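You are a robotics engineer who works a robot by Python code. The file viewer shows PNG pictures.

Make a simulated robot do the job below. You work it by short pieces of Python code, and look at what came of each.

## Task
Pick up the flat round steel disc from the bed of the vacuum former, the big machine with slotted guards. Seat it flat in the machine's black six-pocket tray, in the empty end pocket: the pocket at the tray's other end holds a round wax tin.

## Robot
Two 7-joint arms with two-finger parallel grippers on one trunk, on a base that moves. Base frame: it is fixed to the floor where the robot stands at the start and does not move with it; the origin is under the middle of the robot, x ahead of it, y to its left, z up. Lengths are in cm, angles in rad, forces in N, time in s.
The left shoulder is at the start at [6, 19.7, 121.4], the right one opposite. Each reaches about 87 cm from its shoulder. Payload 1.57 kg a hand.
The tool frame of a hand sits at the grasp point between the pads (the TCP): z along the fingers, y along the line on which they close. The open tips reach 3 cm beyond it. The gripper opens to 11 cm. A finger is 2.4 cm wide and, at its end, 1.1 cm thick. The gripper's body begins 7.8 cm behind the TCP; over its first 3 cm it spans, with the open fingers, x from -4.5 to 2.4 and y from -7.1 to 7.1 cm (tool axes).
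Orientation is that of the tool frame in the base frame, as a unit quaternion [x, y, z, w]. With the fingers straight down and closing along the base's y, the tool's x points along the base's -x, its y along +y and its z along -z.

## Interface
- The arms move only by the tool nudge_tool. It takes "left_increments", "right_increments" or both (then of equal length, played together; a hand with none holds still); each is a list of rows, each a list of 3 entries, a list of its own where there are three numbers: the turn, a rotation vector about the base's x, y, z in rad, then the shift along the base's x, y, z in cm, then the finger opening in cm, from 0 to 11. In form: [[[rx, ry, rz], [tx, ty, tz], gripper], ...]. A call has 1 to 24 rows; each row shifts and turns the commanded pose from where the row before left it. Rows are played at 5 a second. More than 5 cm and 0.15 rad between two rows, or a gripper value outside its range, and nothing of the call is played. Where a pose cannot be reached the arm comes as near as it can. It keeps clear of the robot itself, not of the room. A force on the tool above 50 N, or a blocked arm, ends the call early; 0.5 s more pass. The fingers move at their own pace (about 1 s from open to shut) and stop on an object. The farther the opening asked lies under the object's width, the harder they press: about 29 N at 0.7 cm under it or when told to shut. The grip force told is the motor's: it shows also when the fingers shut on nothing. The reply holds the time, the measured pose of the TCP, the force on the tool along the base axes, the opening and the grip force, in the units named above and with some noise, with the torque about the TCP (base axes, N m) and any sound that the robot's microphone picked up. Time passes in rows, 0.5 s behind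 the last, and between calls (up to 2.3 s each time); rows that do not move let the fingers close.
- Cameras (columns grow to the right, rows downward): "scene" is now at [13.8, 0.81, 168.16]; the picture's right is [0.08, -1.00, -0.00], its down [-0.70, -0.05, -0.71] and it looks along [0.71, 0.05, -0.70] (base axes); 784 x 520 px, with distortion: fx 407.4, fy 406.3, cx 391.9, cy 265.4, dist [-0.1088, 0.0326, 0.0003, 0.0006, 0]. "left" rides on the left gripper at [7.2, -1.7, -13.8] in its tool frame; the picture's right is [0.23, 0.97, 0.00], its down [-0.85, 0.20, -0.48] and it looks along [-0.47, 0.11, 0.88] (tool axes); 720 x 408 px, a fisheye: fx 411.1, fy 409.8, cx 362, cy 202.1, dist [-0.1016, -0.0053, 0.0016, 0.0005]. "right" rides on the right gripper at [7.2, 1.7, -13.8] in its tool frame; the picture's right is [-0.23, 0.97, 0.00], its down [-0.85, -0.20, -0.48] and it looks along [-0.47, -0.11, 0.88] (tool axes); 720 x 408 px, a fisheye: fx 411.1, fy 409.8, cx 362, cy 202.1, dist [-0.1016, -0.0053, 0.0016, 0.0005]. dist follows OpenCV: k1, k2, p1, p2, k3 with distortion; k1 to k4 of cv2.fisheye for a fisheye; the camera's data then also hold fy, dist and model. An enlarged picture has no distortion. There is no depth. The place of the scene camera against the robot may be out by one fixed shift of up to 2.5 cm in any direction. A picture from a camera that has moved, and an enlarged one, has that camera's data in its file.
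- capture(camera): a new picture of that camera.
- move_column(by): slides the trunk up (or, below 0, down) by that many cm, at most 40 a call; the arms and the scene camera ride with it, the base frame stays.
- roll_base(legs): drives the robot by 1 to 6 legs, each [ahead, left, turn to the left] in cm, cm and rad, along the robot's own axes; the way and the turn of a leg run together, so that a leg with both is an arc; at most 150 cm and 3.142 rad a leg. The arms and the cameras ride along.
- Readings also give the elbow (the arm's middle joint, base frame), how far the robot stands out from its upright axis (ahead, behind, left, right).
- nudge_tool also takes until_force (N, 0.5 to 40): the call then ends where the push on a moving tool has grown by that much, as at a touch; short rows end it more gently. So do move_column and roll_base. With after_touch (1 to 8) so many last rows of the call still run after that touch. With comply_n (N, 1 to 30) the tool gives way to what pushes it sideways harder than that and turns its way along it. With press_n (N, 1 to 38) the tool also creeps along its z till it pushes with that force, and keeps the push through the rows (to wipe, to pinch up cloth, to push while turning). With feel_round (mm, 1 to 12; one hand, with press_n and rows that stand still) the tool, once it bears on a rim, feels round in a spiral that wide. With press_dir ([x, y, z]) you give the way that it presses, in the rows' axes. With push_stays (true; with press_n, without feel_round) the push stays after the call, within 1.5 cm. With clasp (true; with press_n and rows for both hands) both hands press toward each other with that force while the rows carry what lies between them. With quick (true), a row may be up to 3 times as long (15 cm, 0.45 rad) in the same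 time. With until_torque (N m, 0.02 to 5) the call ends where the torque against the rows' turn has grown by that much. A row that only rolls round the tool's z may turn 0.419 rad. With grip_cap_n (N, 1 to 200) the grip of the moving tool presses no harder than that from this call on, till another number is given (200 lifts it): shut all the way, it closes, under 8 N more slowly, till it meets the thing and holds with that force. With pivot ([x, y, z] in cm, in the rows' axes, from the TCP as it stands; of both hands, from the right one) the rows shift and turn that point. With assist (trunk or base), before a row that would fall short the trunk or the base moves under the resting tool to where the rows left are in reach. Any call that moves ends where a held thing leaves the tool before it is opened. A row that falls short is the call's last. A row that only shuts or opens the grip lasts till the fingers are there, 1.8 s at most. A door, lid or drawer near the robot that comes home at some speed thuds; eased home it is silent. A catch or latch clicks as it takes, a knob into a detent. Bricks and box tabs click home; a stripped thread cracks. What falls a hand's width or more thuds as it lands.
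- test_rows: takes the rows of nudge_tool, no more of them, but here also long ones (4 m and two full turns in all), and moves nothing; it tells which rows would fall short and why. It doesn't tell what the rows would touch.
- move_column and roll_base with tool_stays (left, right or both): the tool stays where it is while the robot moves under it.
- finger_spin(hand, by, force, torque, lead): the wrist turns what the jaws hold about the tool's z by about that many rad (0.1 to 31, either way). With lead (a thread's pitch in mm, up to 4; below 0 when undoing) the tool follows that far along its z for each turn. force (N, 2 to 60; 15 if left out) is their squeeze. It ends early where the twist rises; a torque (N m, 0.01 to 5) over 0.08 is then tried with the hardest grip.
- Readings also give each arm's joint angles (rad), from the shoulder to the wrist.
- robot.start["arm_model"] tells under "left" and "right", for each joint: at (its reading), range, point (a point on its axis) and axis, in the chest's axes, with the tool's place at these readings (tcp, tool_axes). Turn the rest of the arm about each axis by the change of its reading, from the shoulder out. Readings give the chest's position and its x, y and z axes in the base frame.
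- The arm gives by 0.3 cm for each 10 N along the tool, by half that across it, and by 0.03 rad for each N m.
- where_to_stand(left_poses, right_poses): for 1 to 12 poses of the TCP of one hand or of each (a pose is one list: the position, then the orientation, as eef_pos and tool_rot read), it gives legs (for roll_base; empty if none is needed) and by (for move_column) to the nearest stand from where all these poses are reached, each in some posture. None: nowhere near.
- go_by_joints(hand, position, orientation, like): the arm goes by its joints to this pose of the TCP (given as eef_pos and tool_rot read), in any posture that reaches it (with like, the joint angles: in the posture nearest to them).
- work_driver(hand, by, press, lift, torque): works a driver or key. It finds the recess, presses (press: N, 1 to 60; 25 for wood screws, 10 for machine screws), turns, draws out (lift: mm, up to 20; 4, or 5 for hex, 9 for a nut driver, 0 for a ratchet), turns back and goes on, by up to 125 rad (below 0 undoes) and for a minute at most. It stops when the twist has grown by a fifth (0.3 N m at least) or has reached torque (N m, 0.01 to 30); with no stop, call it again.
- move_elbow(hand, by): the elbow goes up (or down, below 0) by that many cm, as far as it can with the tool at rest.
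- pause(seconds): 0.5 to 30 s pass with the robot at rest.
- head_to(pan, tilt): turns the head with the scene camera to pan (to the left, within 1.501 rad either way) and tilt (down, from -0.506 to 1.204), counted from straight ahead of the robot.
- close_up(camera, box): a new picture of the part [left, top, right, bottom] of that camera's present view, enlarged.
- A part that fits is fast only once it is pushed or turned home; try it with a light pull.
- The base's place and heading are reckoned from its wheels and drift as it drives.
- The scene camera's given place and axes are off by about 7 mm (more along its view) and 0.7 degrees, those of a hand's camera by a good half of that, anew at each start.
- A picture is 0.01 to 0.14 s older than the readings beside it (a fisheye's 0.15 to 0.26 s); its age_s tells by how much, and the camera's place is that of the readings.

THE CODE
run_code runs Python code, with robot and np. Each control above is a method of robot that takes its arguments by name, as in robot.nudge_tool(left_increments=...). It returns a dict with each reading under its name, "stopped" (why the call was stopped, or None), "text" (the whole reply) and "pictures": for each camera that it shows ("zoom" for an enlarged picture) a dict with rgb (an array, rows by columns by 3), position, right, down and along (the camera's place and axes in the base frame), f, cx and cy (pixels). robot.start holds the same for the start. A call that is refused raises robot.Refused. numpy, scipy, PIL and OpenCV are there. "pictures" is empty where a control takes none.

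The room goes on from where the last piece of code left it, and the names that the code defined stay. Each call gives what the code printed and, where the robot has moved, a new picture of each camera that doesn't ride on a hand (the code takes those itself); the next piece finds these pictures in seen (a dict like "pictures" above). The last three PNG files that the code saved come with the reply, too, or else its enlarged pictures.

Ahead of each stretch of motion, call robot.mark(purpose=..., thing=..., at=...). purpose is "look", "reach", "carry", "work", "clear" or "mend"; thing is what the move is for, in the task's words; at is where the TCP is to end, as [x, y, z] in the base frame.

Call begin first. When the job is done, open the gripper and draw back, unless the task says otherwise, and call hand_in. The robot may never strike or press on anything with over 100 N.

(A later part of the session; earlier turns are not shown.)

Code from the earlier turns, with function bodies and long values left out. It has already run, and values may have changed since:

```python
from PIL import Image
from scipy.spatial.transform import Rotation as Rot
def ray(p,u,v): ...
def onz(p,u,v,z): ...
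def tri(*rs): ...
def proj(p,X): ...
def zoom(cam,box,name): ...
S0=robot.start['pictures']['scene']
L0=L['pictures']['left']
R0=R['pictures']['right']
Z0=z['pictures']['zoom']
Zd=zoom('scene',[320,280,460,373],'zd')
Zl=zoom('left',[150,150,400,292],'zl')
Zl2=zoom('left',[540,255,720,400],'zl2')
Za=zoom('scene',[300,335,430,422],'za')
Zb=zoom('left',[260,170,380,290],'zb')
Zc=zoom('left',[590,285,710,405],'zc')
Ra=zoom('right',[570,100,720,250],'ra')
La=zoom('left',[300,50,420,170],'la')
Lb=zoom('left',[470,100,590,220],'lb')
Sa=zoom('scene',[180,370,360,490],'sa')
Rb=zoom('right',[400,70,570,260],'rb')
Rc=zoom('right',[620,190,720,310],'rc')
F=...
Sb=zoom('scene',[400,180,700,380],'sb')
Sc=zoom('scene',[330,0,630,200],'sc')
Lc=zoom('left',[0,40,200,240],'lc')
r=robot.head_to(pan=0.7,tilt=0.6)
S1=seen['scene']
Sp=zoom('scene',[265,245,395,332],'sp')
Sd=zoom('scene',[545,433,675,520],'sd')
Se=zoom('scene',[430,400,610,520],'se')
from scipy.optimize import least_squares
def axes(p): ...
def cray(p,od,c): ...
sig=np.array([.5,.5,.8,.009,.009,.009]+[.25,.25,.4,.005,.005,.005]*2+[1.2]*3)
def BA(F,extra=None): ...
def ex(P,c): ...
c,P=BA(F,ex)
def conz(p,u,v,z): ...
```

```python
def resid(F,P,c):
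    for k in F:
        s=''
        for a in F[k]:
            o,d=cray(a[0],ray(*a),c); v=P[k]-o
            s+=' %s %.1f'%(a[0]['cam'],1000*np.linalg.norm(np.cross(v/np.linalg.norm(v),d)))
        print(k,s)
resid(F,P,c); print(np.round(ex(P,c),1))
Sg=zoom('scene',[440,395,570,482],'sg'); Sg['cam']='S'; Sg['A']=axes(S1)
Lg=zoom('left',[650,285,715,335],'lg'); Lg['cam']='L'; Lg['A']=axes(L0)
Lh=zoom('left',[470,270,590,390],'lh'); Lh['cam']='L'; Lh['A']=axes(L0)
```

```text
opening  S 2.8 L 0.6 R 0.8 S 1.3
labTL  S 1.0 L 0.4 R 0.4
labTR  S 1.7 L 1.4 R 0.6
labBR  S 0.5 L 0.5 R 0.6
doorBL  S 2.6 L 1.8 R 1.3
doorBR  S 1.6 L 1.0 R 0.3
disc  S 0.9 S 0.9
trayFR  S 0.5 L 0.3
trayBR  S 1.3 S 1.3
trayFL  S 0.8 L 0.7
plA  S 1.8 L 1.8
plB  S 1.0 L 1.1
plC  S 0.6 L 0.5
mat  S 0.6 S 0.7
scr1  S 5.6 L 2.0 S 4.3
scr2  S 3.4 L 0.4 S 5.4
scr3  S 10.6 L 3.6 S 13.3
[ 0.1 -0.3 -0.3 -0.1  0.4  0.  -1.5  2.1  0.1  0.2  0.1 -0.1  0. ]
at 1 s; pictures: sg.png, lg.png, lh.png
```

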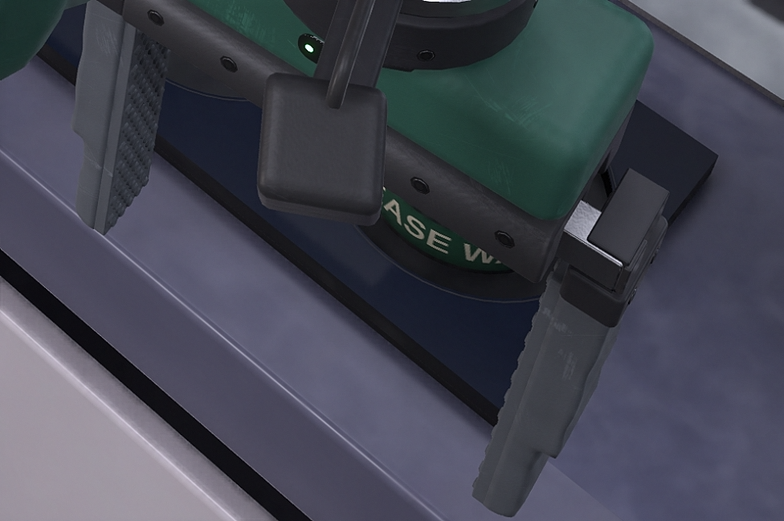

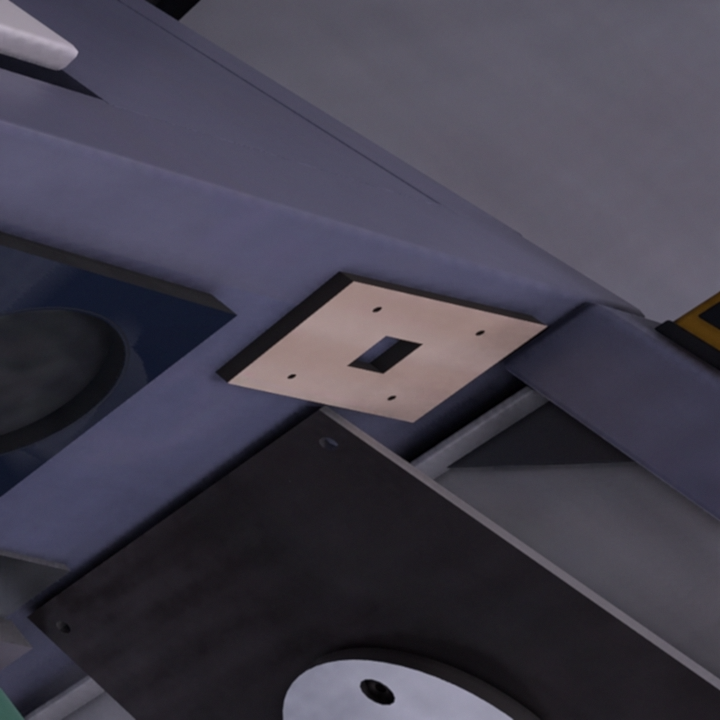

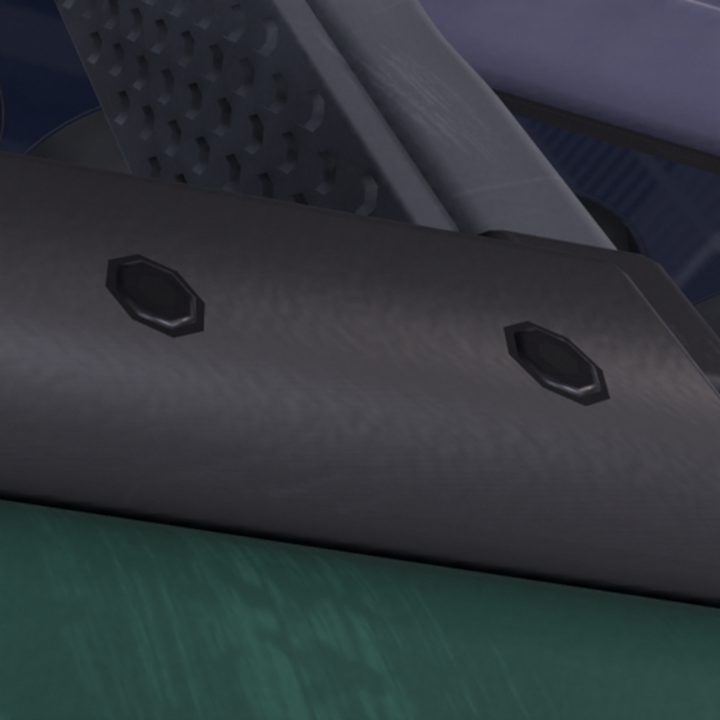

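```python
F.update({'scr1':[(Sg,505,239),(L0,133,262.5)],'scr2':[(Sg,420,185),(Zl,280,541)],'scr3':[(Sg,229,64),(Lh,155,295)],'scr4':[(Sg,156,17),(Lh,556,363)],
 'trayFL':[(Sp,313,327),(Lg,237,316)],'plA':[(Sp,203,290),(Lg,376,309)],'plB':[(Sp,135,242),(Lg,480,332)],'plC':[(Sp,277,248.5),(Lg,291,376)],'plD':[(Sp,208.5,202.5),(Lg,392,398)],'hole':[(Sp,361,9),(Lg,377,692)]})
def ex2(P,c):
    return ex(P,c)+[(P['scr1'][2]-P['scr4'][2])/.05,(P['scr1'][0]-P['scr4'][0])/.05,((P['scr1'][1]+P['scr4'][1])/2-18.73)/.05,(P['scr2'][0]-(49.31-2.3))/.2]
c,P=BA(F,ex2); resid(F,P,c)
def circ(pts):
    pts=np.array(pts)[:,:2]; A=np.c_[2*pts,np.ones(len(pts))]; s=np.linalg.lstsq(A,(pts**2).sum(1),rcond=None)[0]
    r=np.sqrt(s[2]+s[0]**2+s[1]**2); return s[:2].round(2),round(2*r,2),np.std(np.linalg.norm(pts-s[:2],axis=1)).round(3)
zt=P['trayFL'][2]; zd=P['disc'][2]
print('pocket',circ([conz(Sp,u,v,zt) for u,v in [(403,325),(425,280),(470,259),(525,253),(580,265),(615,292),(623,320),(600,362),(550,386),(500,393),(450,384),(415,358)]]))
print('tray h',conz(Sp,313,327,zt),[conz(Sp,315,343,zt-h).round(2) for h in (1,1.2,1.4)])
print('pocket depth',conz(Sp,525,253,zt),[conz(Sp,526,265,zt-h).round(2) for h in (.6,.8,1,1.2)])
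print('disc',circ([conz(Zd,u,v,zd) for u,v in [(420,310),(664,314),(540,214),(545,413)]]))
print('tray BL',conz(Sp,548,204,zt))
print('cart',[conz(S1,u,v,zz).round(0) for zz in (75,85) for u,v in [(194,350),(30,434)]], 'leg', conz(S1,118,505,20).round(0))
```

```text
cost 10.12827784762583 c [ 0.363  0.245  0.699  0.002 -0.002 -0.004  0.239 -0.118 -0.24  -0.
  0.     0.006 -0.193  0.225  0.208 -0.    -0.007 -0.009  1.348  0.99
 -1.419]
opening [58.5  16.31 84.79] [0.25 0.11 0.46]
labTL [61.2  60.34 64.68] [0.38 0.57 0.8 ]
labTR [59.82 45.54 64.67] [0.35 0.39 0.79]
labBR [59.83 45.54 56.32] [0.36 0.39 0.87]
doorBL [62.9  79.59 23.04] [0.5  0.89 1.42]
doorBR [57.03 17.69 22.93] [0.41 0.24 1.31]
disc [6.973e+01 2.000e-02 9.086e+01] [0.51 0.22 0.67]
trayFR [62.84 14.8  91.45] [0.33 0.11 0.54]
trayBR [77.96 13.2  91.45] [0.51 0.16 0.55]
trayFL [70.76 85.89 91.46] [0.49 0.88 0.54]
plA [69.49 93.09 90.82] [0.49 0.97 0.55]
plB [69.73 99.07 90.82] [0.5  1.05 0.56]
plC [74.28 92.9  90.82] [0.54 0.98 0.56]
mat [81.44 -4.14 90.42] [1.72 0.34 1.95]
scr1 [ 46.98  14.15 122.33] [0.17 0.08 0.29]
scr2 [ 46.98  16.23 122.34] [0.16 0.06 0.29]
scr3 [ 46.99  21.24 122.36] [0.17 0.08 0.3 ]
scr4 [ 47.    23.31 122.35] [0.18 0.09 0.29]
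plD [74.54 98.88 90.84] [0.59 1.13 0.61]
hole [84.78 96.93 99.09] [0.7  1.11 0.53]
opening  S 0.5 L 0.4 R 0.7 S 0.2
labTL  S 0.3 L 0.4 R 0.3
labTR  S 0.3 L 0.4 R 0.2
labBR  S 0.4 L 0.2 R 0.7
doorBL  S 0.8 L 0.3 R 0.7
doorBR  S 0.5 L 0.3 R 0.4
disc  S 0.1 S 0.1
trayFR  S 0.3 L 0.1
trayBR  S 0.3 S 0.3
trayFL  S 0.2 L 0.2
plA  S 0.2 L 0.2
plB  S 0.3 L 0.2
plC  S 0.2 L 0.2
mat  S 0.1 S 0.1
scr1  S 0.1 L 0.9
scr2  S 0.1 L 0.0
scr3  S 0.2 L 0.0
scr4  S 0.1 L 0.1
plD  S 0.0 L 0.0
hole  S 0.1 L 0.1
pocket (array([77.6 , 78.66]), np.float64(11.12), np.float64(0.085))
tray h [70.7266822  85.85843202 91.45973696] [array([70.69, 85.83, 90.46]), array([70.84, 86.03, 90.26]), array([70.99, 86.22, 90.06])]
pocket depth [81.91897263 82.06802643 91.45973696] [array([81.76, 81.88, 90.86]), array([81.93, 82.07, 90.66]), array([82.11, 82.26, 90.46]), array([82.28, 82.45, 90.26])]
disc (array([6.975e+01, 3.000e-02]), np.float64(9.84), np.float64(0.027))
tray BL [85.77403751 84.17703493 91.45973696]
cart [array([ 41., 113.,  75.]), array([ -5., 118.,  75.]), array([ 38., 102.,  85.]), array([ -3., 106.,  85.])] leg [ -2. 124.  20.]
at 1 s; pictures: none, as the robot has not moved
```

```python
def ctri(*a):
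    X,e=tri(*[cray(p,ray(p,u,v),c) for p,u,v in a]); return X.round(2),np.round(e,2)
U=np.array([.1107,.9939,0]); W=np.array([.9939,-.1107,0]); D=P['disc'].copy()
def mach(X): return np.array([(X-D)@W,(X-D)@U,X[2]]).round(2)
print('cover bottom L',ctri((Lc,580,328),(Rb,412,552)),'R',ctri((Lc,497,302),(Rb,260,568)))
for uv in [(583,398),(583,470),(530,555)]:
    X=conz(Lc,*uv,90.3); print('post foot',X.round(1),mach(X))
print('knob',ctri((S0,627,484),(R0,180,190)))
Sr=zoom('scene',[640,400,784,520],'sr'); Sr['cam']='S'; Sr['A']=axes(S1)
Lr=zoom('left',[0,200,140,400],'lr'); Lr['cam']='L'; Lr['A']=axes(L0)
im=Image.fromarray(Zd['rgb']).crop((400,290,690,440)).resize((1450,750),Image.LANCZOS); im.save('dd.png')
```

```text
cover bottom L (array([51.67, -4.4 , 91.61]), array([0.04, 0.04])) R (array([51.16, -9.28, 91.75]), array([0.01, 0.01]))
post foot [56.9 -5.4 90.3] [-12.15  -6.85  90.3 ]
post foot [62.7 -6.  90.3] [-6.3  -6.75 90.3 ]
post foot [ 71.8 -11.1  90.3] [  3.25 -10.84  90.3 ]
knob (array([ 35.86, -31.32, 104.22]), array([0.19, 0.19]))
at 1 s; pictures: sr.png, lr.png, dd.png
```

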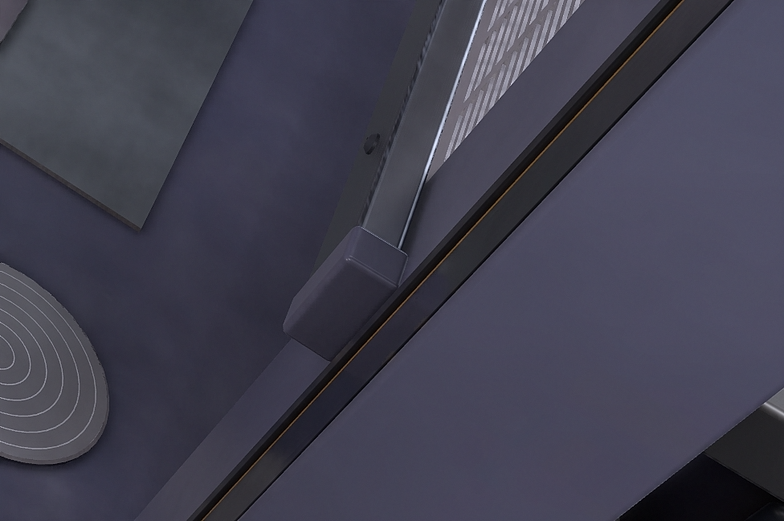

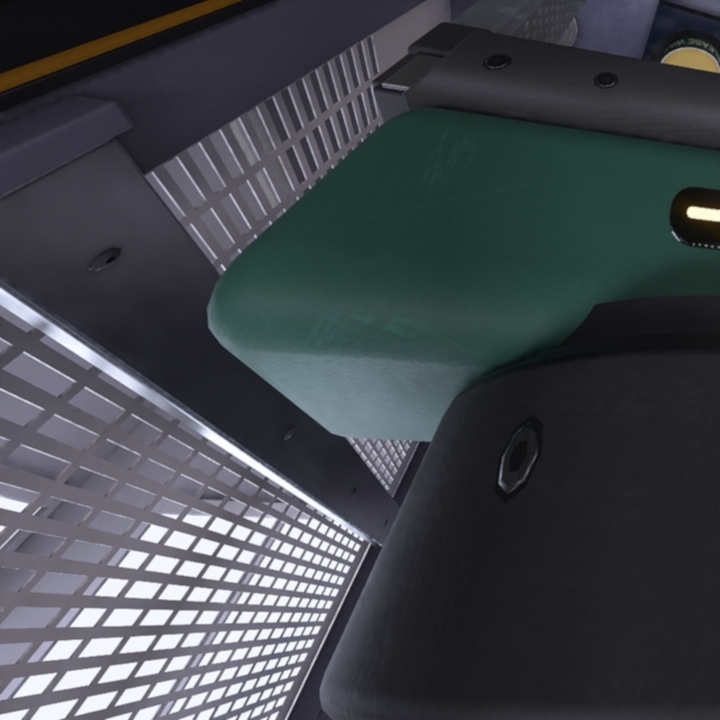

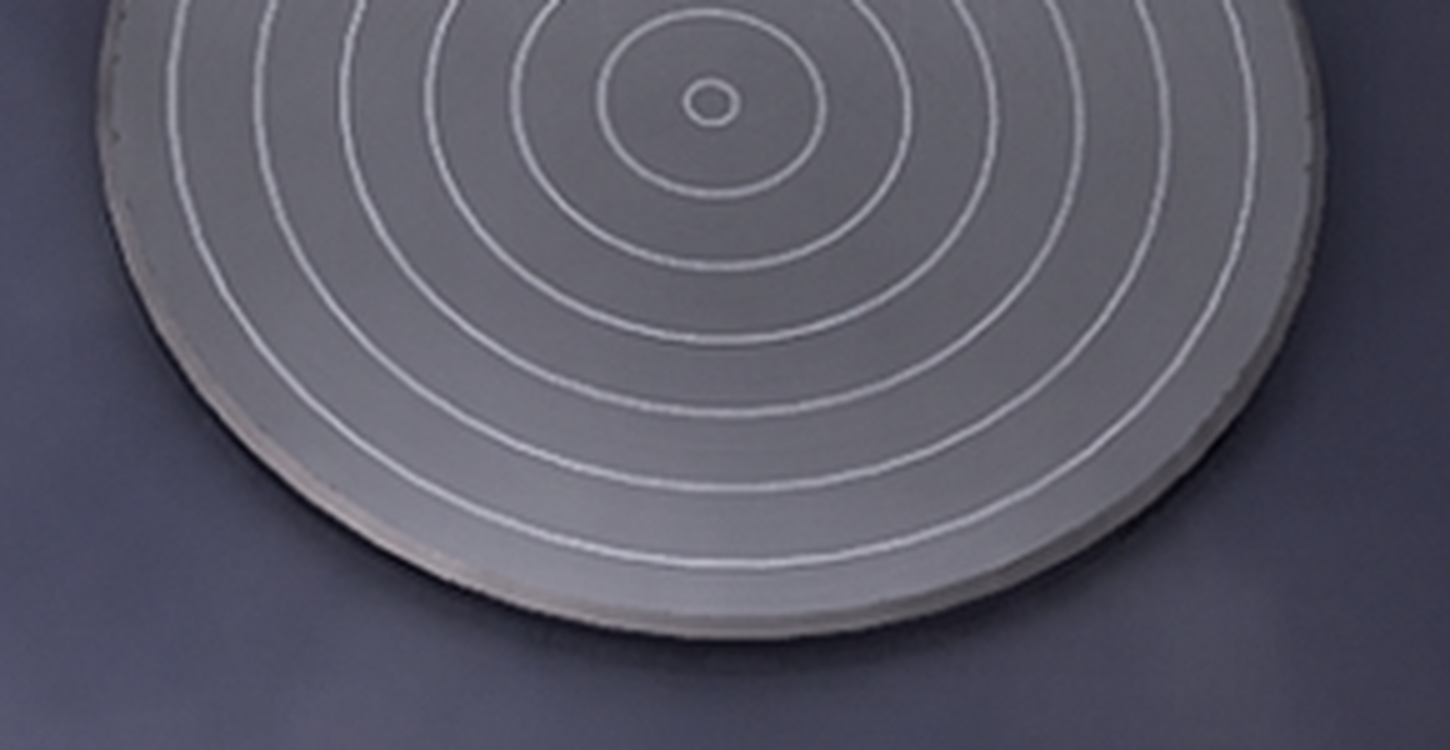

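```python
X,e=ctri((Sr,372,144),(Lr,106,259),(Sb,129,213)); print('bolt',X,e,mach(X))
X,e=ctri((Sr,284,327),(Lr,108,103)); print('bracket low front',X,e,mach(X))
def onplane(p,u,v,n,X0):
    o,d=cray(p,ray(p,u,v),c); return o+d*((X0-o)@n)/(d@n)
for uv in [(347,258),(360,226)]:
    print(mach(onplane(Sr,*uv,U,X)))
for uv in [(330,360),(408,254),(398,286)]:
    print(mach(onplane(Sr,*uv,U,D-6.8*U)))
# control box
for zz in (100,104,108): print('panel corner',conz(R0,345,245,zz).round(1),conz(R0,344,300,zz).round(1))
for zz in (120,125,130,135): print('box top',conz(S0,680,231,zz).round(1),conz(S0,642,265,zz).round(1))
# wrist size
for p,uv in [(S0,(247,262)),(S0,(300,262)),(S0,(296,225)),(S0,(303,287)),(S0,(249,287))]:
    print(onplane(p,*uv,np.array([1.,0,0]),np.array([49.3,0,0])).round(1))
Rd=zoom('right',[0,150,380,408],'rd')
Image.fromarray(S1['rgb']).crop((400,250,620,500)).resize((880,1000),Image.LANCZOS).save('w.png')
```

```text
bolt [ 64.1   -4.6  119.97] [0.04 0.05 0.07] [ -5.09  -5.21 119.97]
bracket low front [ 57.11  -3.95 117.66] [0.05 0.05] [-12.11  -5.34 117.66]
[-12.39  -5.34 122.27]
[-10.96  -5.34 122.29]
[-11.25  -6.8  116.64]
[ -9.73  -6.8  121.08]
[-11.32  -6.8  121.28]
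panel corner [ 45.8 -21.4 100. ] [ 51.9 -23.1 100. ]
panel corner [ 43.2 -20.6 104. ] [ 48.4 -22.  104. ]
panel corner [ 40.6 -19.7 108. ] [ 45.  -20.9 108. ]
box top [ 75.9 -47.9 120. ] [ 65.8 -36.8 120. ]
box top [ 69.3 -42.5 125. ] [ 60.4 -32.6 125. ]
box top [ 62.8 -37.2 130. ] [ 54.9 -28.5 130. ]
box top [ 56.2 -31.8 135. ] [ 49.4 -24.3 135. ]
[ 49.3  21.9 131.9]
[ 49.3  15.1 132.5]
[ 49.3  14.7 138.2]
[ 49.3  15.5 128. ]
[ 49.3  22.8 127.3]
at 1 s; pictures: rd.png, w.png
```

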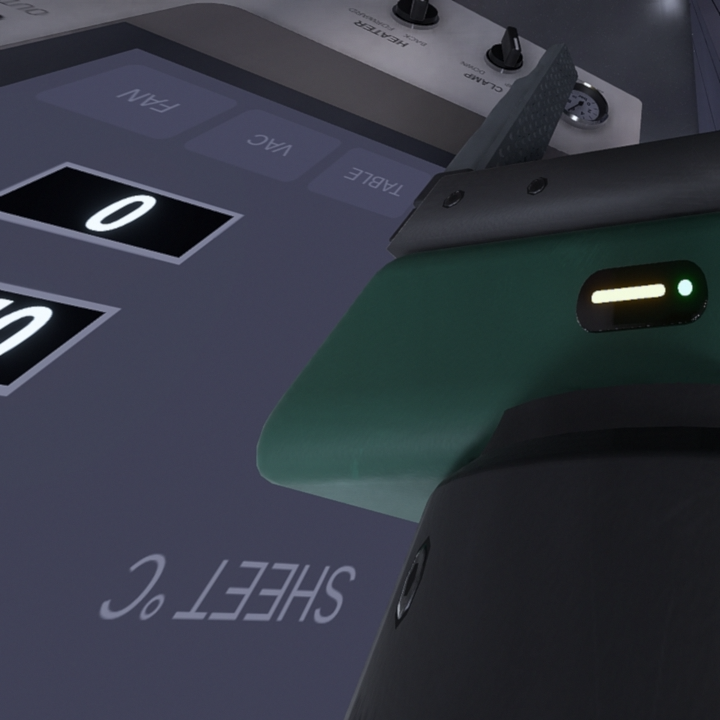

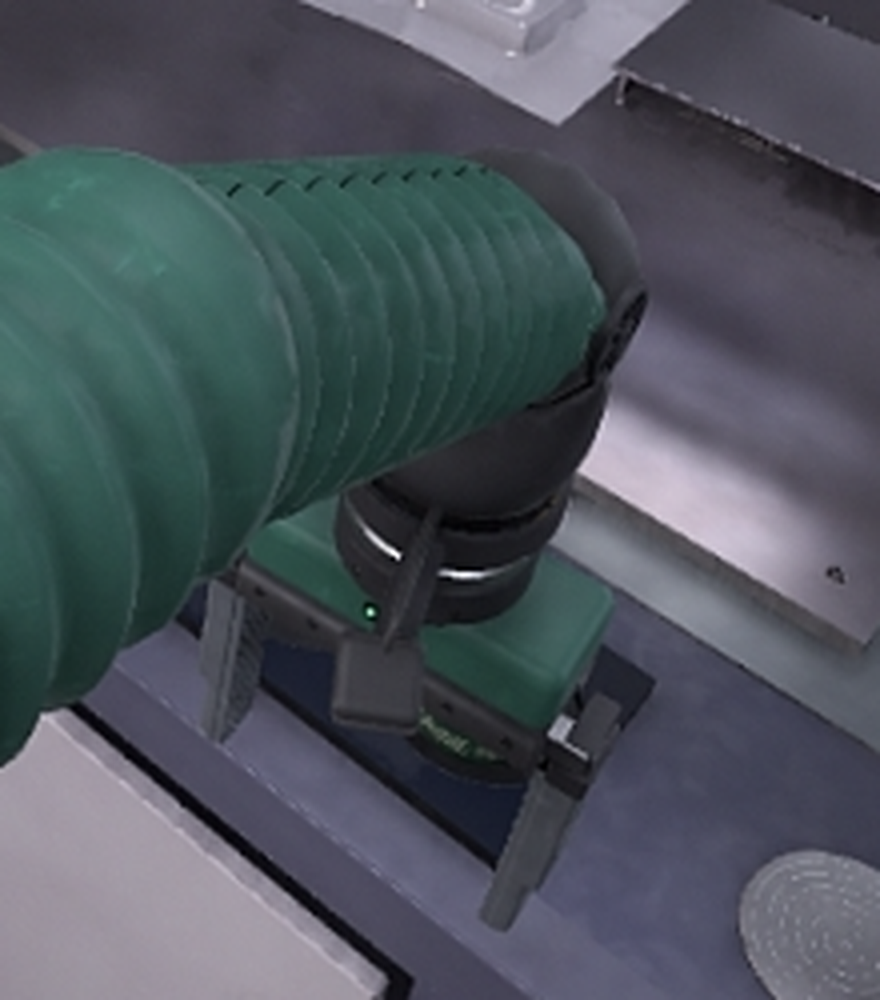

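```python
Re=zoom('right',[300,0,500,110],'re')
for uv in [(349,12),(440,2)]:
    for zz in (5,10,20,30): print(uv,zz,conz(R0,*uv,zz).round(1))
def Rtool(yaw,lean):
    R0_=Rot.from_quat([0,1,0,0])
    Rz=Rot.from_rotvec([0,0,-np.pi/2+yaw])
    w=np.array([np.cos(yaw),np.sin(yaw),0])
    return Rot.from_rotvec(-lean*w)*Rz*R0_
Rg=Rtool(-0.111,0.05); print(Rg.as_matrix().round(3))
q=list(Rg.as_quat())
print(robot.where_to_stand(left_poses=[[69.75,0.15,93.3]+q,[77.6,78.8,94.5]+q])['text'])
print(robot.where_to_stand(left_poses=[[69.75,0.15,93.3]+q])['text'])
print('handle',ctri((La,467,235),(Ra,122,300)),ctri((La,449,140),(Ra,33,262)))
print('switch',ctri((S0,388,447),(L0,269,59)))
```

```text
(349, 12) 5 [ 28.7 -21.2   5. ]
(349, 12) 10 [ 28.6 -20.9  10. ]
(349, 12) 20 [ 28.5 -20.4  20. ]
(349, 12) 30 [ 28.4 -20.   30. ]
(440, 2) 5 [30.6  6.3  5. ]
(440, 2) 10 [30.4  5.4 10. ]
(440, 2) 20 [30.2  3.7 20. ]
(440, 2) 30 [29.9  1.9 30. ]
[[ 0.111  0.994 -0.006]
 [ 0.993 -0.111 -0.05 ]
 [-0.05   0.    -0.999]]
legs: [[22.5, 37.5, 0.0], [0.0, 0.0, -1.047]]
by: 0.0
legs: [[15.0, -7.5, 0.0]]
by: 0.0
handle (array([53.58, 22.47, 70.62]), array([0.12, 0.12])) (array([53.71, 22.39, 57.6 ]), array([0.24, 0.24]))
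switch (array([53.59,  5.42, 65.98]), array([0.13, 0.13]))
at 1 s; pictures: scene, re.png
```

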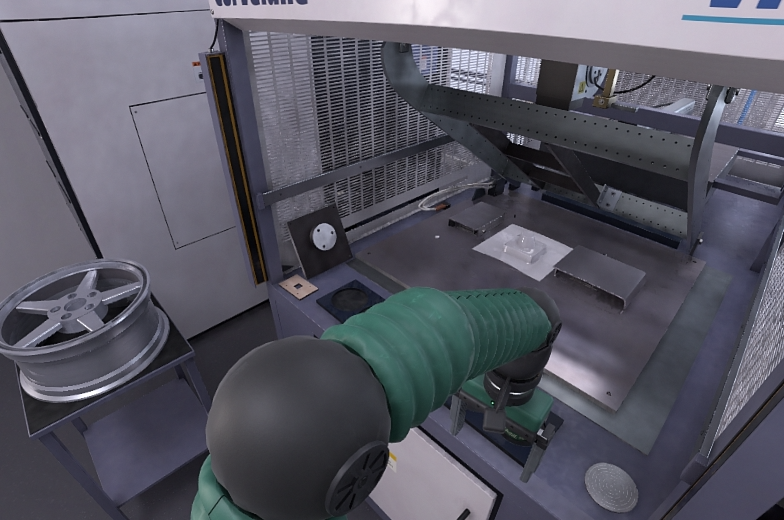

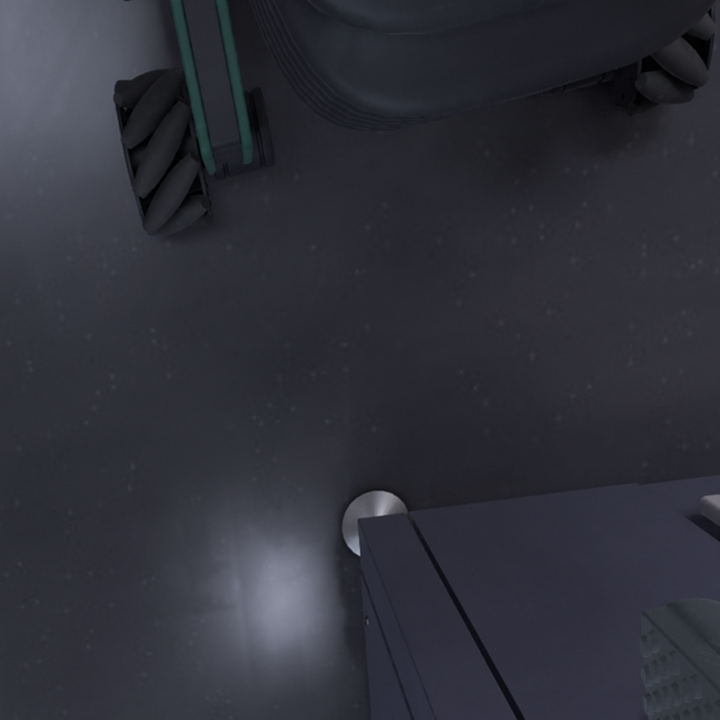

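```python
for uv in [(400,35),(700,62),(218,18)]: print('banner',mach(onplane(S1,*uv,W,D-13*W)))
H=conz(S1,693,252,92); print('hinge',mach(H))
for uv in [(700,150),(720,92)]: print('frame',mach(onplane(S1,*uv,U,H)))
H2=conz(S1,540,190,95); print('hingeL',mach(H2))
for uv in [(420,105),(388,60),(388,42)]: print('frameL',mach(onplane(S1,*uv,U,H2)))
a,l,th=12.6,32.9,-0.4
pos=np.array([-0.27,-0.13]);h=0
for i in range(100):
    pos=pos+Rot.from_rotvec([0,0,h+th/200]).apply([a/100,l/100,0])[:2]; h+=th/100
    if i%20==19:
        f=lambda v:(pos+Rot.from_rotvec([0,0,h]).apply(list(v)+[0])[:2]).round(1)
        print(pos.round(1),round(h,2),'RH',f([34.2,-16.8]),'LH',f([49.6,18.8]),'wheel',f([29,25.5]),'sh',f([6.3,19.8]))
sh=f([6.3,19.8]); print(np.linalg.norm(np.r_[sh,121.4]-[69.9,1.4,117.6]),np.linalg.norm(np.r_[sh,121.4]-[77.8,80,118.8]))
```

```text
banner [-13.    46.48 163.66]
banner [-13.    10.52 164.29]
banner [-13.   106.59 164.94]
hinge [106.47  13.26  92.  ]
frame [ 25.67  13.26 147.72]
frame [ 22.56  13.26 157.48]
hingeL [105.63  77.6   95.  ]
frameL [ 25.05  77.6  143.35]
frameL [ 13.62  77.6  155.4 ]
frameL [ 13.64  77.6  159.27]
[2.5 6.3] -0.08 RH [ 35.3 -13.1] LH [53.5 21.1] wheel [33.5 29.4] sh [10.4 25.6]
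[ 5.8 12.6] -0.16 RH [36.9 -9.5] LH [57.8 23.2] wheel [38.5 33.1] sh [15.2 31.1]
[ 9.6 18.5] -0.24 RH [38.8 -5.9] LH [62.2 25. ] wheel [43.8 36.4] sh [20.4 36.3]
[13.8 24.1] -0.32 RH [41.  -2.6] LH [66.8 26.4] wheel [49.4 39.2] sh [26. 41.]
[18.5 29.4] -0.4 RH [43.4  0.6] LH [71.5 27.4] wheel [55.1 41.6] sh [32.  45.2]
58.04558553412999 57.57985758926467
at 1 s; pictures: none, as the robot has not moved
```

```python
robot.mark(purpose='reach',thing='flat round steel disc',at=[69.75,0.1,93.3])
r=robot.roll_base(legs=[[12.6,32.9,-0.4]])
print(r['stopped']); print(r['text'])
if not r['stopped']:
    r=robot.head_to(pan=0.42,tilt=0.95)
```

```text
None
time: 4.2
left_eef_pos: [71.57, 27.04, 113.43]
left_tool_rot: [0.2, 0.98, -0.001, -0.001]
left_contact_force: [0.0, -0.7, 0.2]
left_ft_torque: [0.0, -0.02, -0.01]
left_gripper_width: 11.03
left_finger_force: 0.1
left_joint angles: [0.058, 0.361, 0.096, 1.702, -0.038, 1.082, 0.052]
left_elbow: [45.41, 39.52, 149.61]
right_eef_pos: [43.61, 0.29, 114.73]
right_tool_rot: [0.199, 0.98, -0.001, -0.001]
right_contact_force: [0.2, -0.2, -0.5]
right_ft_torque: [0.02, 0.0, 0.01]
right_gripper_width: 11.0
right_finger_force: 0.1
right_joint angles: [-0.005, -0.112, 0.089, 2.246, 0.01, 1.007, 0.087]
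right_elbow: [16.6, 8.8, 152.77]
trunk travel left (down, up): [-70.9, 28.1]
robot x, y, heading: [18.6, 28.72, -0.403]
stands out: [53.9, 32.7, 30.4, 30.6]
chest position: [19.07, 29.11, 121.3]
chest axes: [[0.9203, -0.3913, -0.0018], [0.3913, 0.9203, -0.0007], [0.0019, 0.0, 1.0]]
head pan, tilt: [0.7, 0.602]
at 5 s; pictures: scene
```

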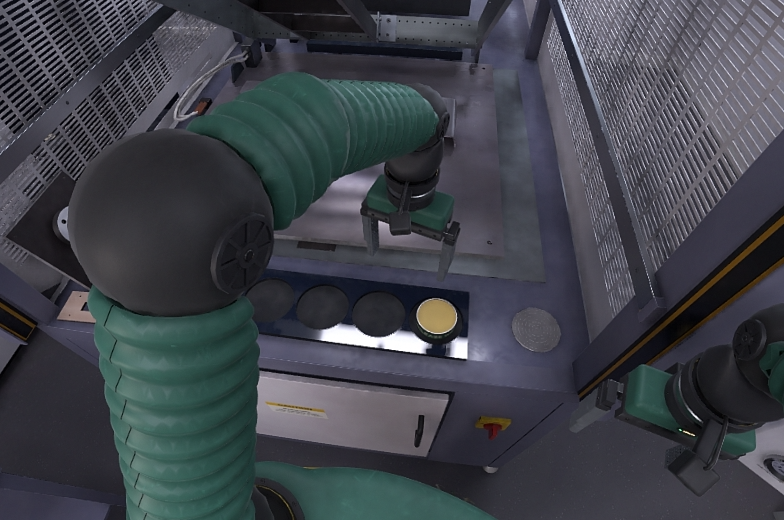

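```python
st=r
S2=seen['scene']; 
def tag(p,cam,ref): p['cam']=cam; p['A']=axes(ref); return p
tag(S2,'S',S2)
L2=robot.capture(camera='left')['pictures']['left']; tag(L2,'L',L2)
Image.fromarray(L2['rgb']).resize((1440,816),Image.LANCZOS).save('left.png')
S2a=tag(zoom('scene',[405,270,575,383],'s2a'),'S',S2)
L2a=tag(zoom('left',[20,10,280,230],'l2a'),'L',L2)
print(S2['position'],L2['position'])
```

```text
[ 30.98  27.96 166.44] [ 64.42  28.06 127.33]
at 5 s; pictures: left.png, s2a.png, l2a.png
```

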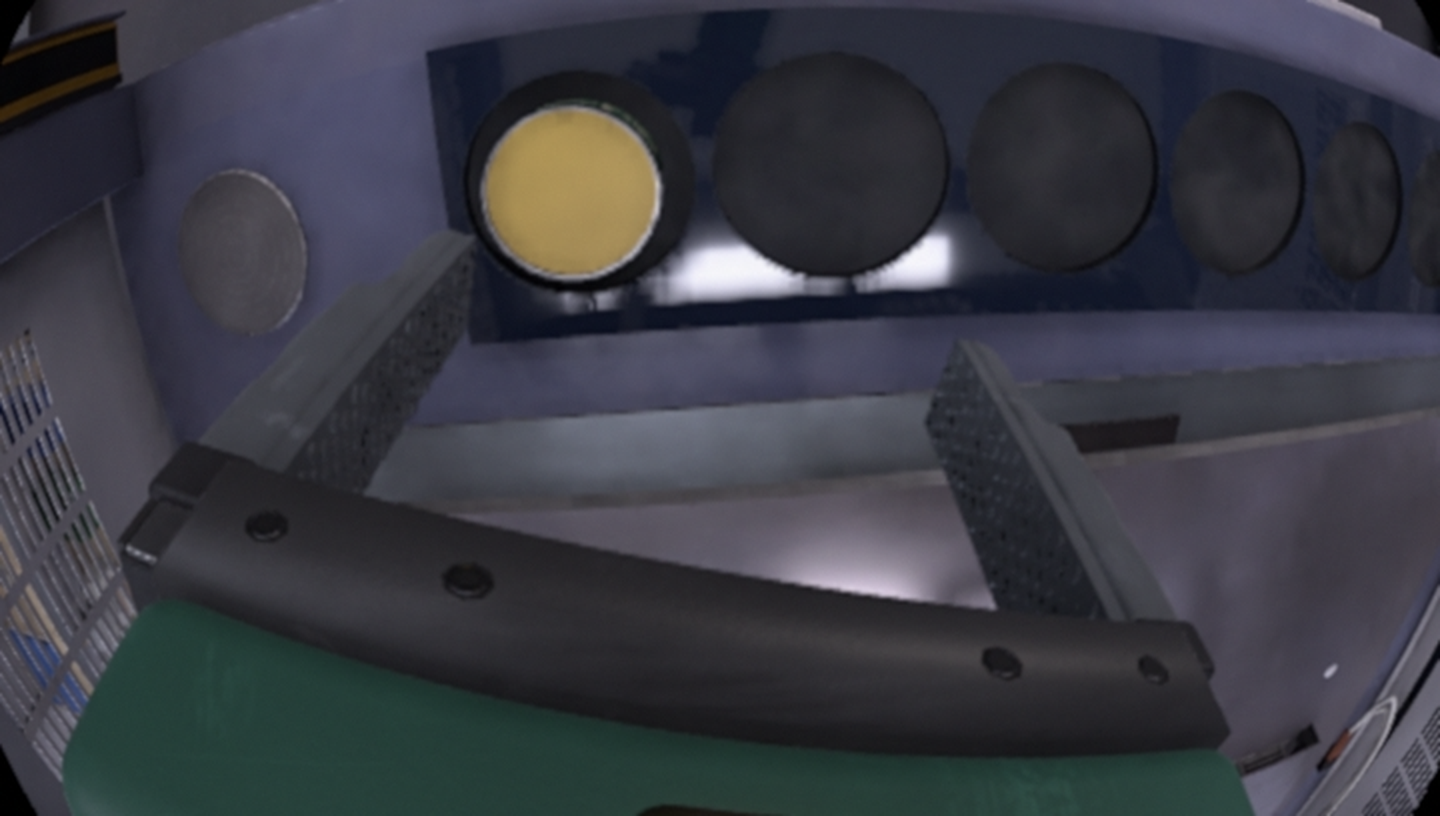

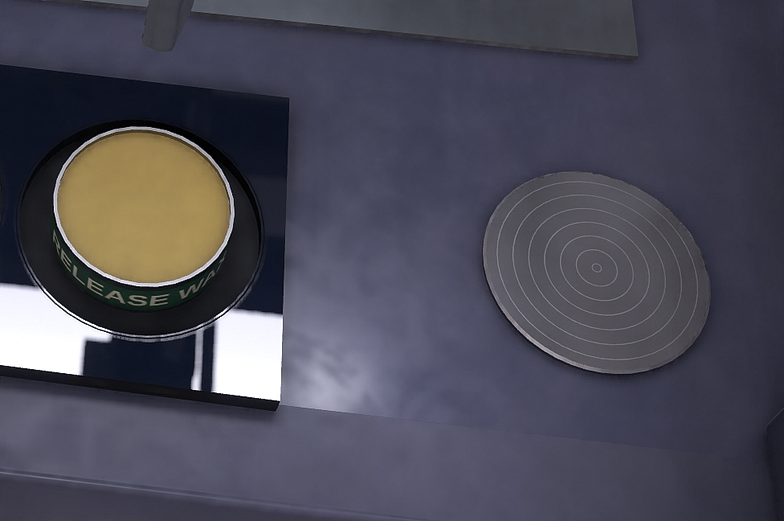

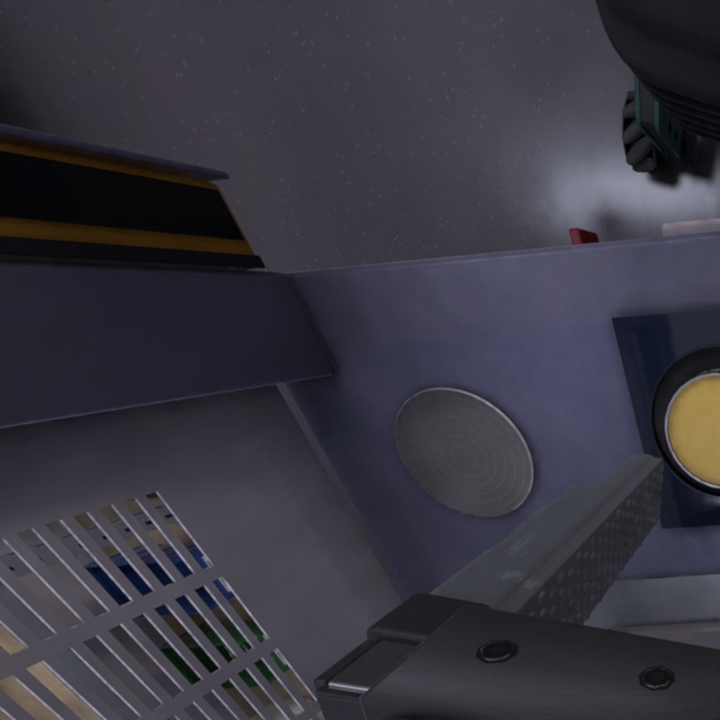

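```python
L2b=tag(zoom('left',[80,80,165,172],'l2b'),'L',L2)
L2c=tag(zoom('left',[200,15,365,180],'l2c'),'L',L2)
S2b=tag(zoom('scene',[345,195,475,282],'s2b'),'S',S2)
```

```text
at 5 s; pictures: l2b.png, l2c.png, s2b.png
```

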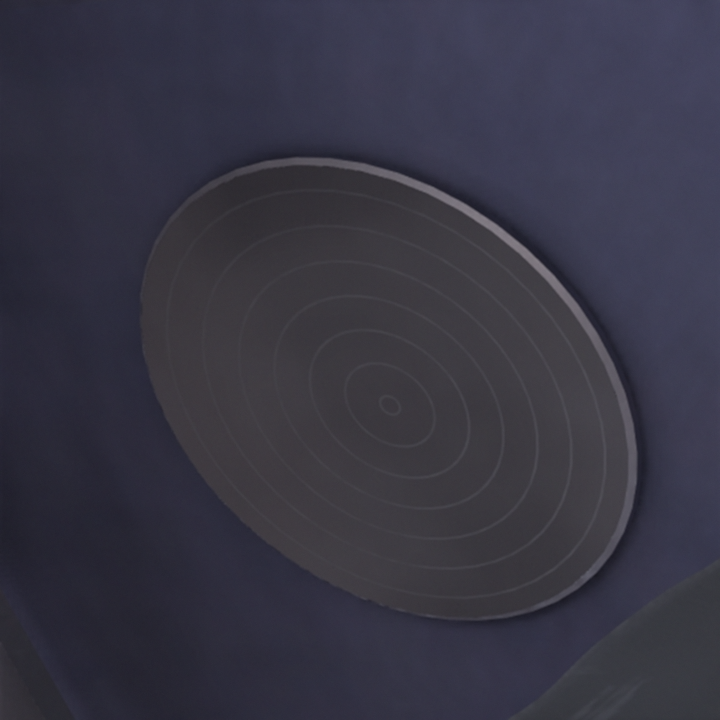

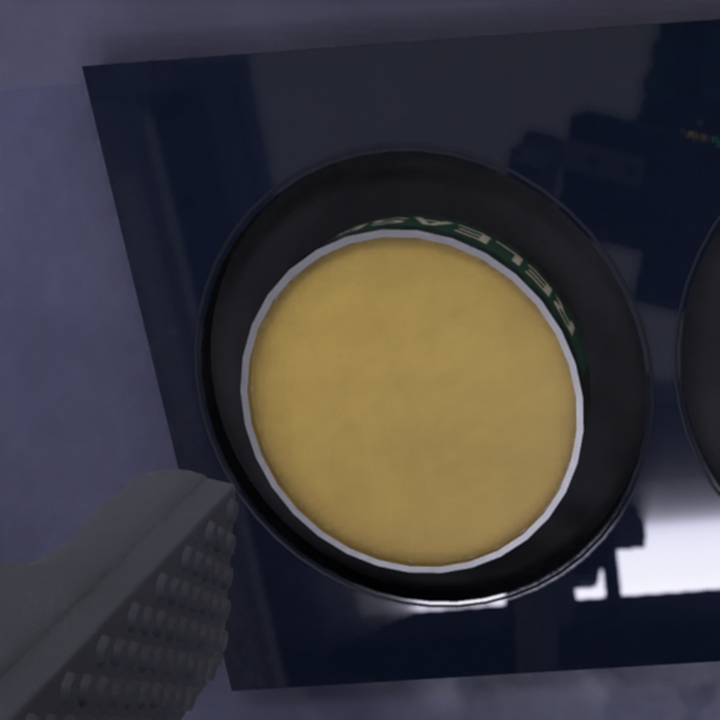

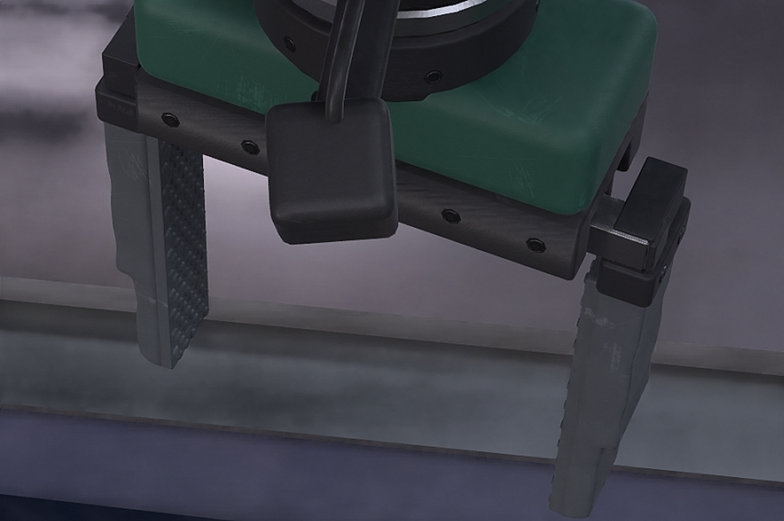

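```python
def pose(r): return np.array(r['left_eef_pos'],float),Rot.from_quat(r['left_tool_rot'])
for p in (S0,Z0,Zd,Za,Sa,Sb,Sc,S1,Sp,Sd,Se,Sg,Sr,L0,Zl,Zl2,Zb,Zc,La,Lb,Lc,Lg,Lh,Lr,R0,Ra,Rb,Rc): p['st']=0; p['T']=pose(robot.start)
for p in (S2,L2,S2a,L2a,L2b,L2c,S2b): p['st']=1; p['T']=pose(st)
def tag(p,cam,ref): p['cam']=cam; p['A']=axes(ref); p['st']=1; p['T']=pose(st); return p
Rh=Rot.from_rotvec([0,0,-0.4]).as_matrix()
def cray(p,od,c):
    o,d=od; i={'S':0,'L':6,'R':12}[p['cam']]; A=p['A']
    sh=c[18:21] if p['st']==0 else Rh@c[18:21]
    o=o+A@c[i:i+3]+(sh if p['cam']=='S' else 0)
    d=d+np.cross(A@c[i+3:i+6],d)
    if p['st']==0:
        w=np.array([0,0,c[23]]); o=o+np.cross(w,o)+[c[21],c[22],0]; d=d+np.cross(w,d)
    return o,d/np.linalg.norm(d)
sig=np.array([.5,.5,.8,.009,.009,.009]+[.25,.25,.4,.005,.005,.005]*2+[1.2]*3+[1.5,1.5,.03])
def BA(F,extra=None,show=None):
    keys=list(F); rs={k:[(a[0],ray(*a)) for a in F[k]] for k in keys}
    x0=np.concatenate([np.zeros(24)]+[np.array([2,0,-5.]) if k[:3] in('scr','tip') else tri(*[r for _,r in rs[k]])[0] for k in keys])
    def res(x):
        c=x[:24]; P=dict(zip(keys,x[24:].reshape(-1,3))); out=[c/sig]
        for k in keys:
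            for p,od in rs[k]:
                X=P[k]
                if k[:3] in('scr','tip'): X=p['T'][0]+p['T'][1].apply(X)
                o,d=cray(p,od,c); v=X-o; n=np.linalg.norm(v)
                s=np.hypot(0.003 if p.get('model') else 0.001,0.03/n)
                out.append(np.cross(v/n,d)/s)
        if extra: out.append(np.array(extra(P,c)))
        return np.concatenate(out)
    s=least_squares(res,x0); C=np.linalg.inv(s.jac.T@s.jac); sd=np.sqrt(np.diag(C))
    print('cost',s.cost,'c',s.x[:24].round(3))
    P=dict(zip(keys,s.x[24:].reshape(-1,3)))
    for k,e in zip(keys,sd[24:].reshape(-1,3)):
        if show is None or k in show: print(k,P[k].round(2),e.round(2))
    return s.x[:24],P
np.set_printoptions(suppress=True,linewidth=150)
F['disc']+=[(S2a,596.5,268),(L2b,390,405)]
F['trayFR']+=[(S2a,280,401),(L2c,82,67)]
F['trayBR']+=[(S2a,289,98),(L2c,231,690)]
F['mat']+=[(S2a,638,54)]
F['scr1']+=[(S2b,535.5,245)];F['scr2']+=[(S2b,450.5,216)];F['scr3']+=[(S2b,250,147)];F['scr4']+=[(S2b,170,120)]
F['cover']=[(Lc,580,328),(Rb,412,552),(L2a,229,177)]
def ex3(P,c):
    return [(P['trayFR'][2]-P['trayBR'][2])/.05,(P['trayFR'][2]-P['trayFL'][2])/.1,(P['plA'][2]-P['plB'][2])/.05,(P['plA'][2]-P['plC'][2])/.05,(P['trayFR'][2]-P['disc'][2]-.6)/.4,(P['trayFR'][2]-P['plA'][2]-.5)/.4,
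     (P['scr2'][2]-P['scr3'][2])/.05,(P['scr2'][0]-P['scr3'][0])/.05,(P['scr2'][1]+P['scr3'][1])/.05,(P['labTL'][2]-P['labTR'][2])/.1,(P['doorBL'][2]-P['doorBR'][2])/.5,*((P['labTR'][:2]-P['labBR'][:2])/.1),
     (P['scr1'][2]-P['scr4'][2])/.05,(P['scr1'][0]-P['scr4'][0])/.05,(P['scr1'][1]+P['scr4'][1])/.05,(P['scr2'][0]-2.35)/.15]
c,P=BA(F,ex3)
D=P['disc'].copy(); zt=P['trayFR'][2]
U=P['trayFL']-P['trayFR']; U[2]=0; U/=np.linalg.norm(U); W=np.array([U[1],-U[0],0]); print(U)
print('pocket',circ([conz(Sp,u,v,zt) for u,v in [(403,325),(425,280),(470,259),(525,253),(580,265),(615,292),(623,320),(600,362),(550,386),(500,393),(450,384),(415,358)]]))
print('pocket1',circ([conz(L2c,u,v,zt) for u,v in [(200,360),(400,149),(650,390),(450,601)]]))
print('disc',circ([conz(L2b,u,v,D[2]-.1) for u,v in [(141,312),(310,157),(637,455),(475,620)]]))
print('tin top',ctri((L2c,412,401),(S2a,144,206)))
```

```text
cost 23.852899558850865 c [-0.135  0.451  1.398  0.001 -0.007 -0.01   0.682 -0.115 -0.144 -0.003  0.003 -0.003 -0.401  0.198  0.195 -0.002 -0.005 -0.015  0.936  0.539 -0.452
  0.207 -0.592  0.002]
opening [59.06 16.37 83.91] [0.19 0.09 0.38]
labTL [61.38 61.21 63.37] [0.34 0.38 0.57]
labTR [60.15 46.14 63.36] [0.3  0.27 0.57]
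labBR [60.17 46.14 54.84] [0.3  0.27 0.63]
doorBL [63.04 80.91 20.74] [0.48 0.65 1.05]
doorBR [57.7  17.72 20.62] [0.33 0.19 0.98]
disc [70.45 -0.01 90.28] [0.14 0.14 0.36]
trayFR [63.29 14.91 91.04] [0.13 0.08 0.36]
trayBR [78.51 13.36 91.05] [0.16 0.11 0.36]
trayFL [70.43 86.71 91.05] [0.37 0.39 0.37]
plA [69.07 93.94 90.39] [0.41 0.48 0.41]
plB [69.24 99.97 90.39] [0.43 0.52 0.41]
plC [73.91 93.82 90.39] [0.42 0.49 0.41]
mat [82.11 -4.09 90.21] [0.35 0.2  0.54]
scr1 [ 2.16 -4.63 -8.84] [0.14 0.04 0.28]
scr2 [ 2.2  -2.53 -8.88] [0.12 0.04 0.28]
scr3 [ 2.21  2.52 -8.86] [0.13 0.05 0.28]
scr4 [ 2.19  4.63 -8.82] [0.14 0.05 0.28]
plD [74.08 99.82 90.43] [0.48 0.66 0.49]
hole [84.38 97.92 98.81] [0.53 0.65 0.45]
cover [52.33 -4.8  90.83] [0.13 0.14 0.33]
[0.09903023 0.99508443 0.        ]
pocket (array([77.43, 79.5 ]), np.float64(11.22), np.float64(0.082))
pocket1 (array([71.53, 20.73]), np.float64(11.04), np.float64(0.016))
disc (array([70.44,  0.05]), np.float64(10.09), np.float64(0.006))
tin top (array([71.29, 20.71, 93.27]), array([0.12, 0.12]))
at 5 s; pictures: none, as the robot has not moved
```

```python
def ss(t): t=np.clip(t,0,1); return t*t*(3-2*t)
def rows_from(p0,R0_,ps,Rs,g):
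    rows=[];pp=p0;Rp=R0_
    gs=g if hasattr(g,'__len__') else [g]*len(ps)
    for p,R_,gg in zip(ps,Rs,gs):
        rows.append([[float(x) for x in (R_*Rp.inv()).as_rotvec()],[float(x) for x in p-pp],float(gg)]); pp=p;Rp=R_
    return rows
def bez(cp,t):
    cp=[np.array(x,float) for x in cp]
    while len(cp)>1: cp=[a*(1-t)+b*t for a,b in zip(cp,cp[1:])]
    return cp[0]
p0,Rc0=pose(st)
Rg=Rtool(-0.10,0.04); tz=Rg.apply([0,0,1])
pre=np.array([70.45,0.02,90.0])-tz*5.3
n=17; rv=(Rg*Rc0.inv()).as_rotvec()
ps=[bez([p0,[70.8,10,106],pre+[0,1.5,4],pre],ss((i+1)/n)) for i in range(n)]
Rs=[Rot.from_rotvec(rv*ss((i+1.5)/13.5))*Rc0 for i in range(n)]
rows=rows_from(p0,Rc0,ps,Rs,11)
for p,R_,rw in zip(ps,Rs,rows):
    cs=p+R_.apply([[-4.5,7.1,-9],[-4.5,-7.1,-9],[2.4,-7.1,-9]])
    print(p.round(1),round(np.linalg.norm(rw[0]),3),round(np.linalg.norm(rw[1]),2),'min u',min(mach(x)[1] for x in cs))
print(robot.test_rows(left_increments=rows+[[[0,0,0],[0,0,-2.6],11]])['text'])
Rp_=Rtool(0.5,0.04)
print(robot.test_rows(left_increments=rows+[[[0,0,0],[0,3,6],11],[[0,0,0.6],[7,76.5,0],11],[[0,0,0],[0,0,-7.5],11]])['text'])
```

```text
[ 71.5  26.6 113.2] 0.044 0.56 min u 18.39
[ 71.5  25.2 112.6] 0.071 1.55 min u 16.88
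[ 71.4  23.1 111.6] 0.097 2.34 min u 14.7
[ 71.3  20.4 110.4] 0.117 2.91 min u 12.12
[ 71.1  17.5 108.9] 0.131 3.25 min u 9.41
[ 71.   14.6 107.3] 0.139 3.39 min u 6.79
[ 70.9  11.7 105.6] 0.141 3.34 min u 4.42
[ 70.8   9.  103.9] 0.136 3.15 min u 2.4
[ 70.7   6.7 102.3] 0.125 2.85 min u 0.77
[ 70.6   4.8 100.7] 0.108 2.48 min u -0.49
[70.6  3.2 99.3] 0.085 2.07 min u -1.45
[70.5  2.1 98.1] 0.055 1.67 min u -2.2
[70.5  1.3 97.1] 0.02 1.29 min u -2.87
[70.5  0.7 96.3] 0.0 0.95 min u -3.39
[70.5  0.4 95.8] 0.0 0.65 min u -3.7
[70.5  0.3 95.4] 0.0 0.38 min u -3.86
[70.5  0.2 95.3] 0.0 0.13 min u -3.9
every row is in reach
every row is in reach
at 5 s; pictures: scene
```

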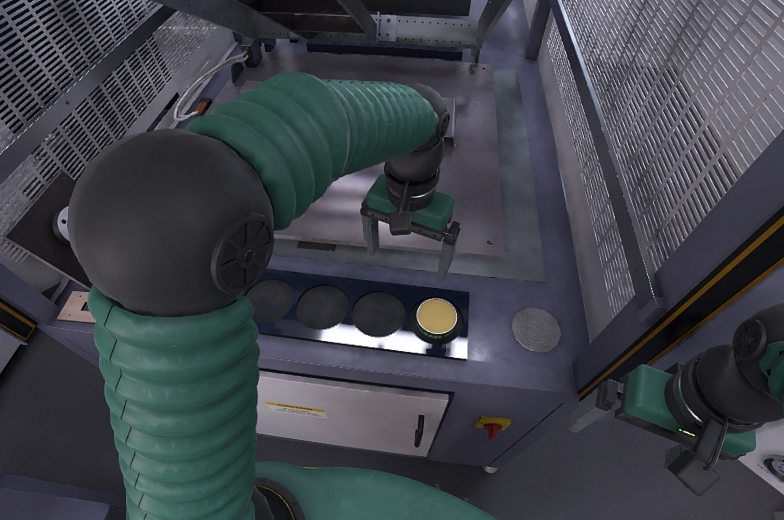

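```python
robot.mark(purpose='reach',thing='flat round steel disc',at=[70.45,0.15,93.0])
st=robot.nudge_tool(left_increments=rows); print(st['stopped'],st['text'])
L3=robot.capture(camera='left')['pictures']['left']; tag(L3,'L',L3)
Image.fromarray(L3['rgb']).resize((1440,816),Image.LANCZOS).save('left.png')
S3=robot.capture(camera='scene')['pictures']['scene']; tag(S3,'S',S3)
S3a=tag(zoom('scene',[475,275,605,362],'s3a'),'S',S3)
L3a=tag(zoom('left',[190,20,530,300],'l3a'),'L',L3)
```

```text
None time: 9.7
left_eef_pos: [70.34, 0.22, 95.29]
left_tool_rot: [0.742, 0.67, -0.016, 0.013]
left_contact_force: [-1.0, 0.8, -0.8]
left_ft_torque: [-0.05, 0.02, 0.0]
left_gripper_width: 11.03
left_finger_force: 0.1
left_joint angles: [-0.286, 1.129, 0.344, 0.99, -0.325, 1.04, -0.672]
left_elbow: [53.95, 25.14, 131.72]
right_eef_pos: [43.65, 0.01, 114.71]
right_tool_rot: [0.199, 0.98, 0.0, -0.001]
right_contact_force: [-0.2, -0.7, -0.4]
right_ft_torque: [-0.01, 0.03, 0.0]
right_gripper_width: 11.0
right_finger_force: 0.0
right_joint angles: [-0.003, -0.115, 0.089, 2.248, 0.01, 1.007, 0.086]
right_elbow: [16.41, 8.95, 152.43]
left joints allow a turn about the tool's z of: [2.618, -2.269]
trunk travel left (down, up): [-70.9, 28.1]
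robot x, y, heading: [18.59, 28.69, -0.403]
stands out: [65.9, 32.7, 30.4, 30.6]
chest position: [18.96, 28.84, 121.34]
chest axes: [[0.9202, -0.3913, -0.0021], [0.3913, 0.9202, 0.0008], [0.0017, -0.0016, 1.0]]
head pan, tilt: [0.422, 0.949]
at 10 s; pictures: scene, left.png, s3a.png, l3a.png
```

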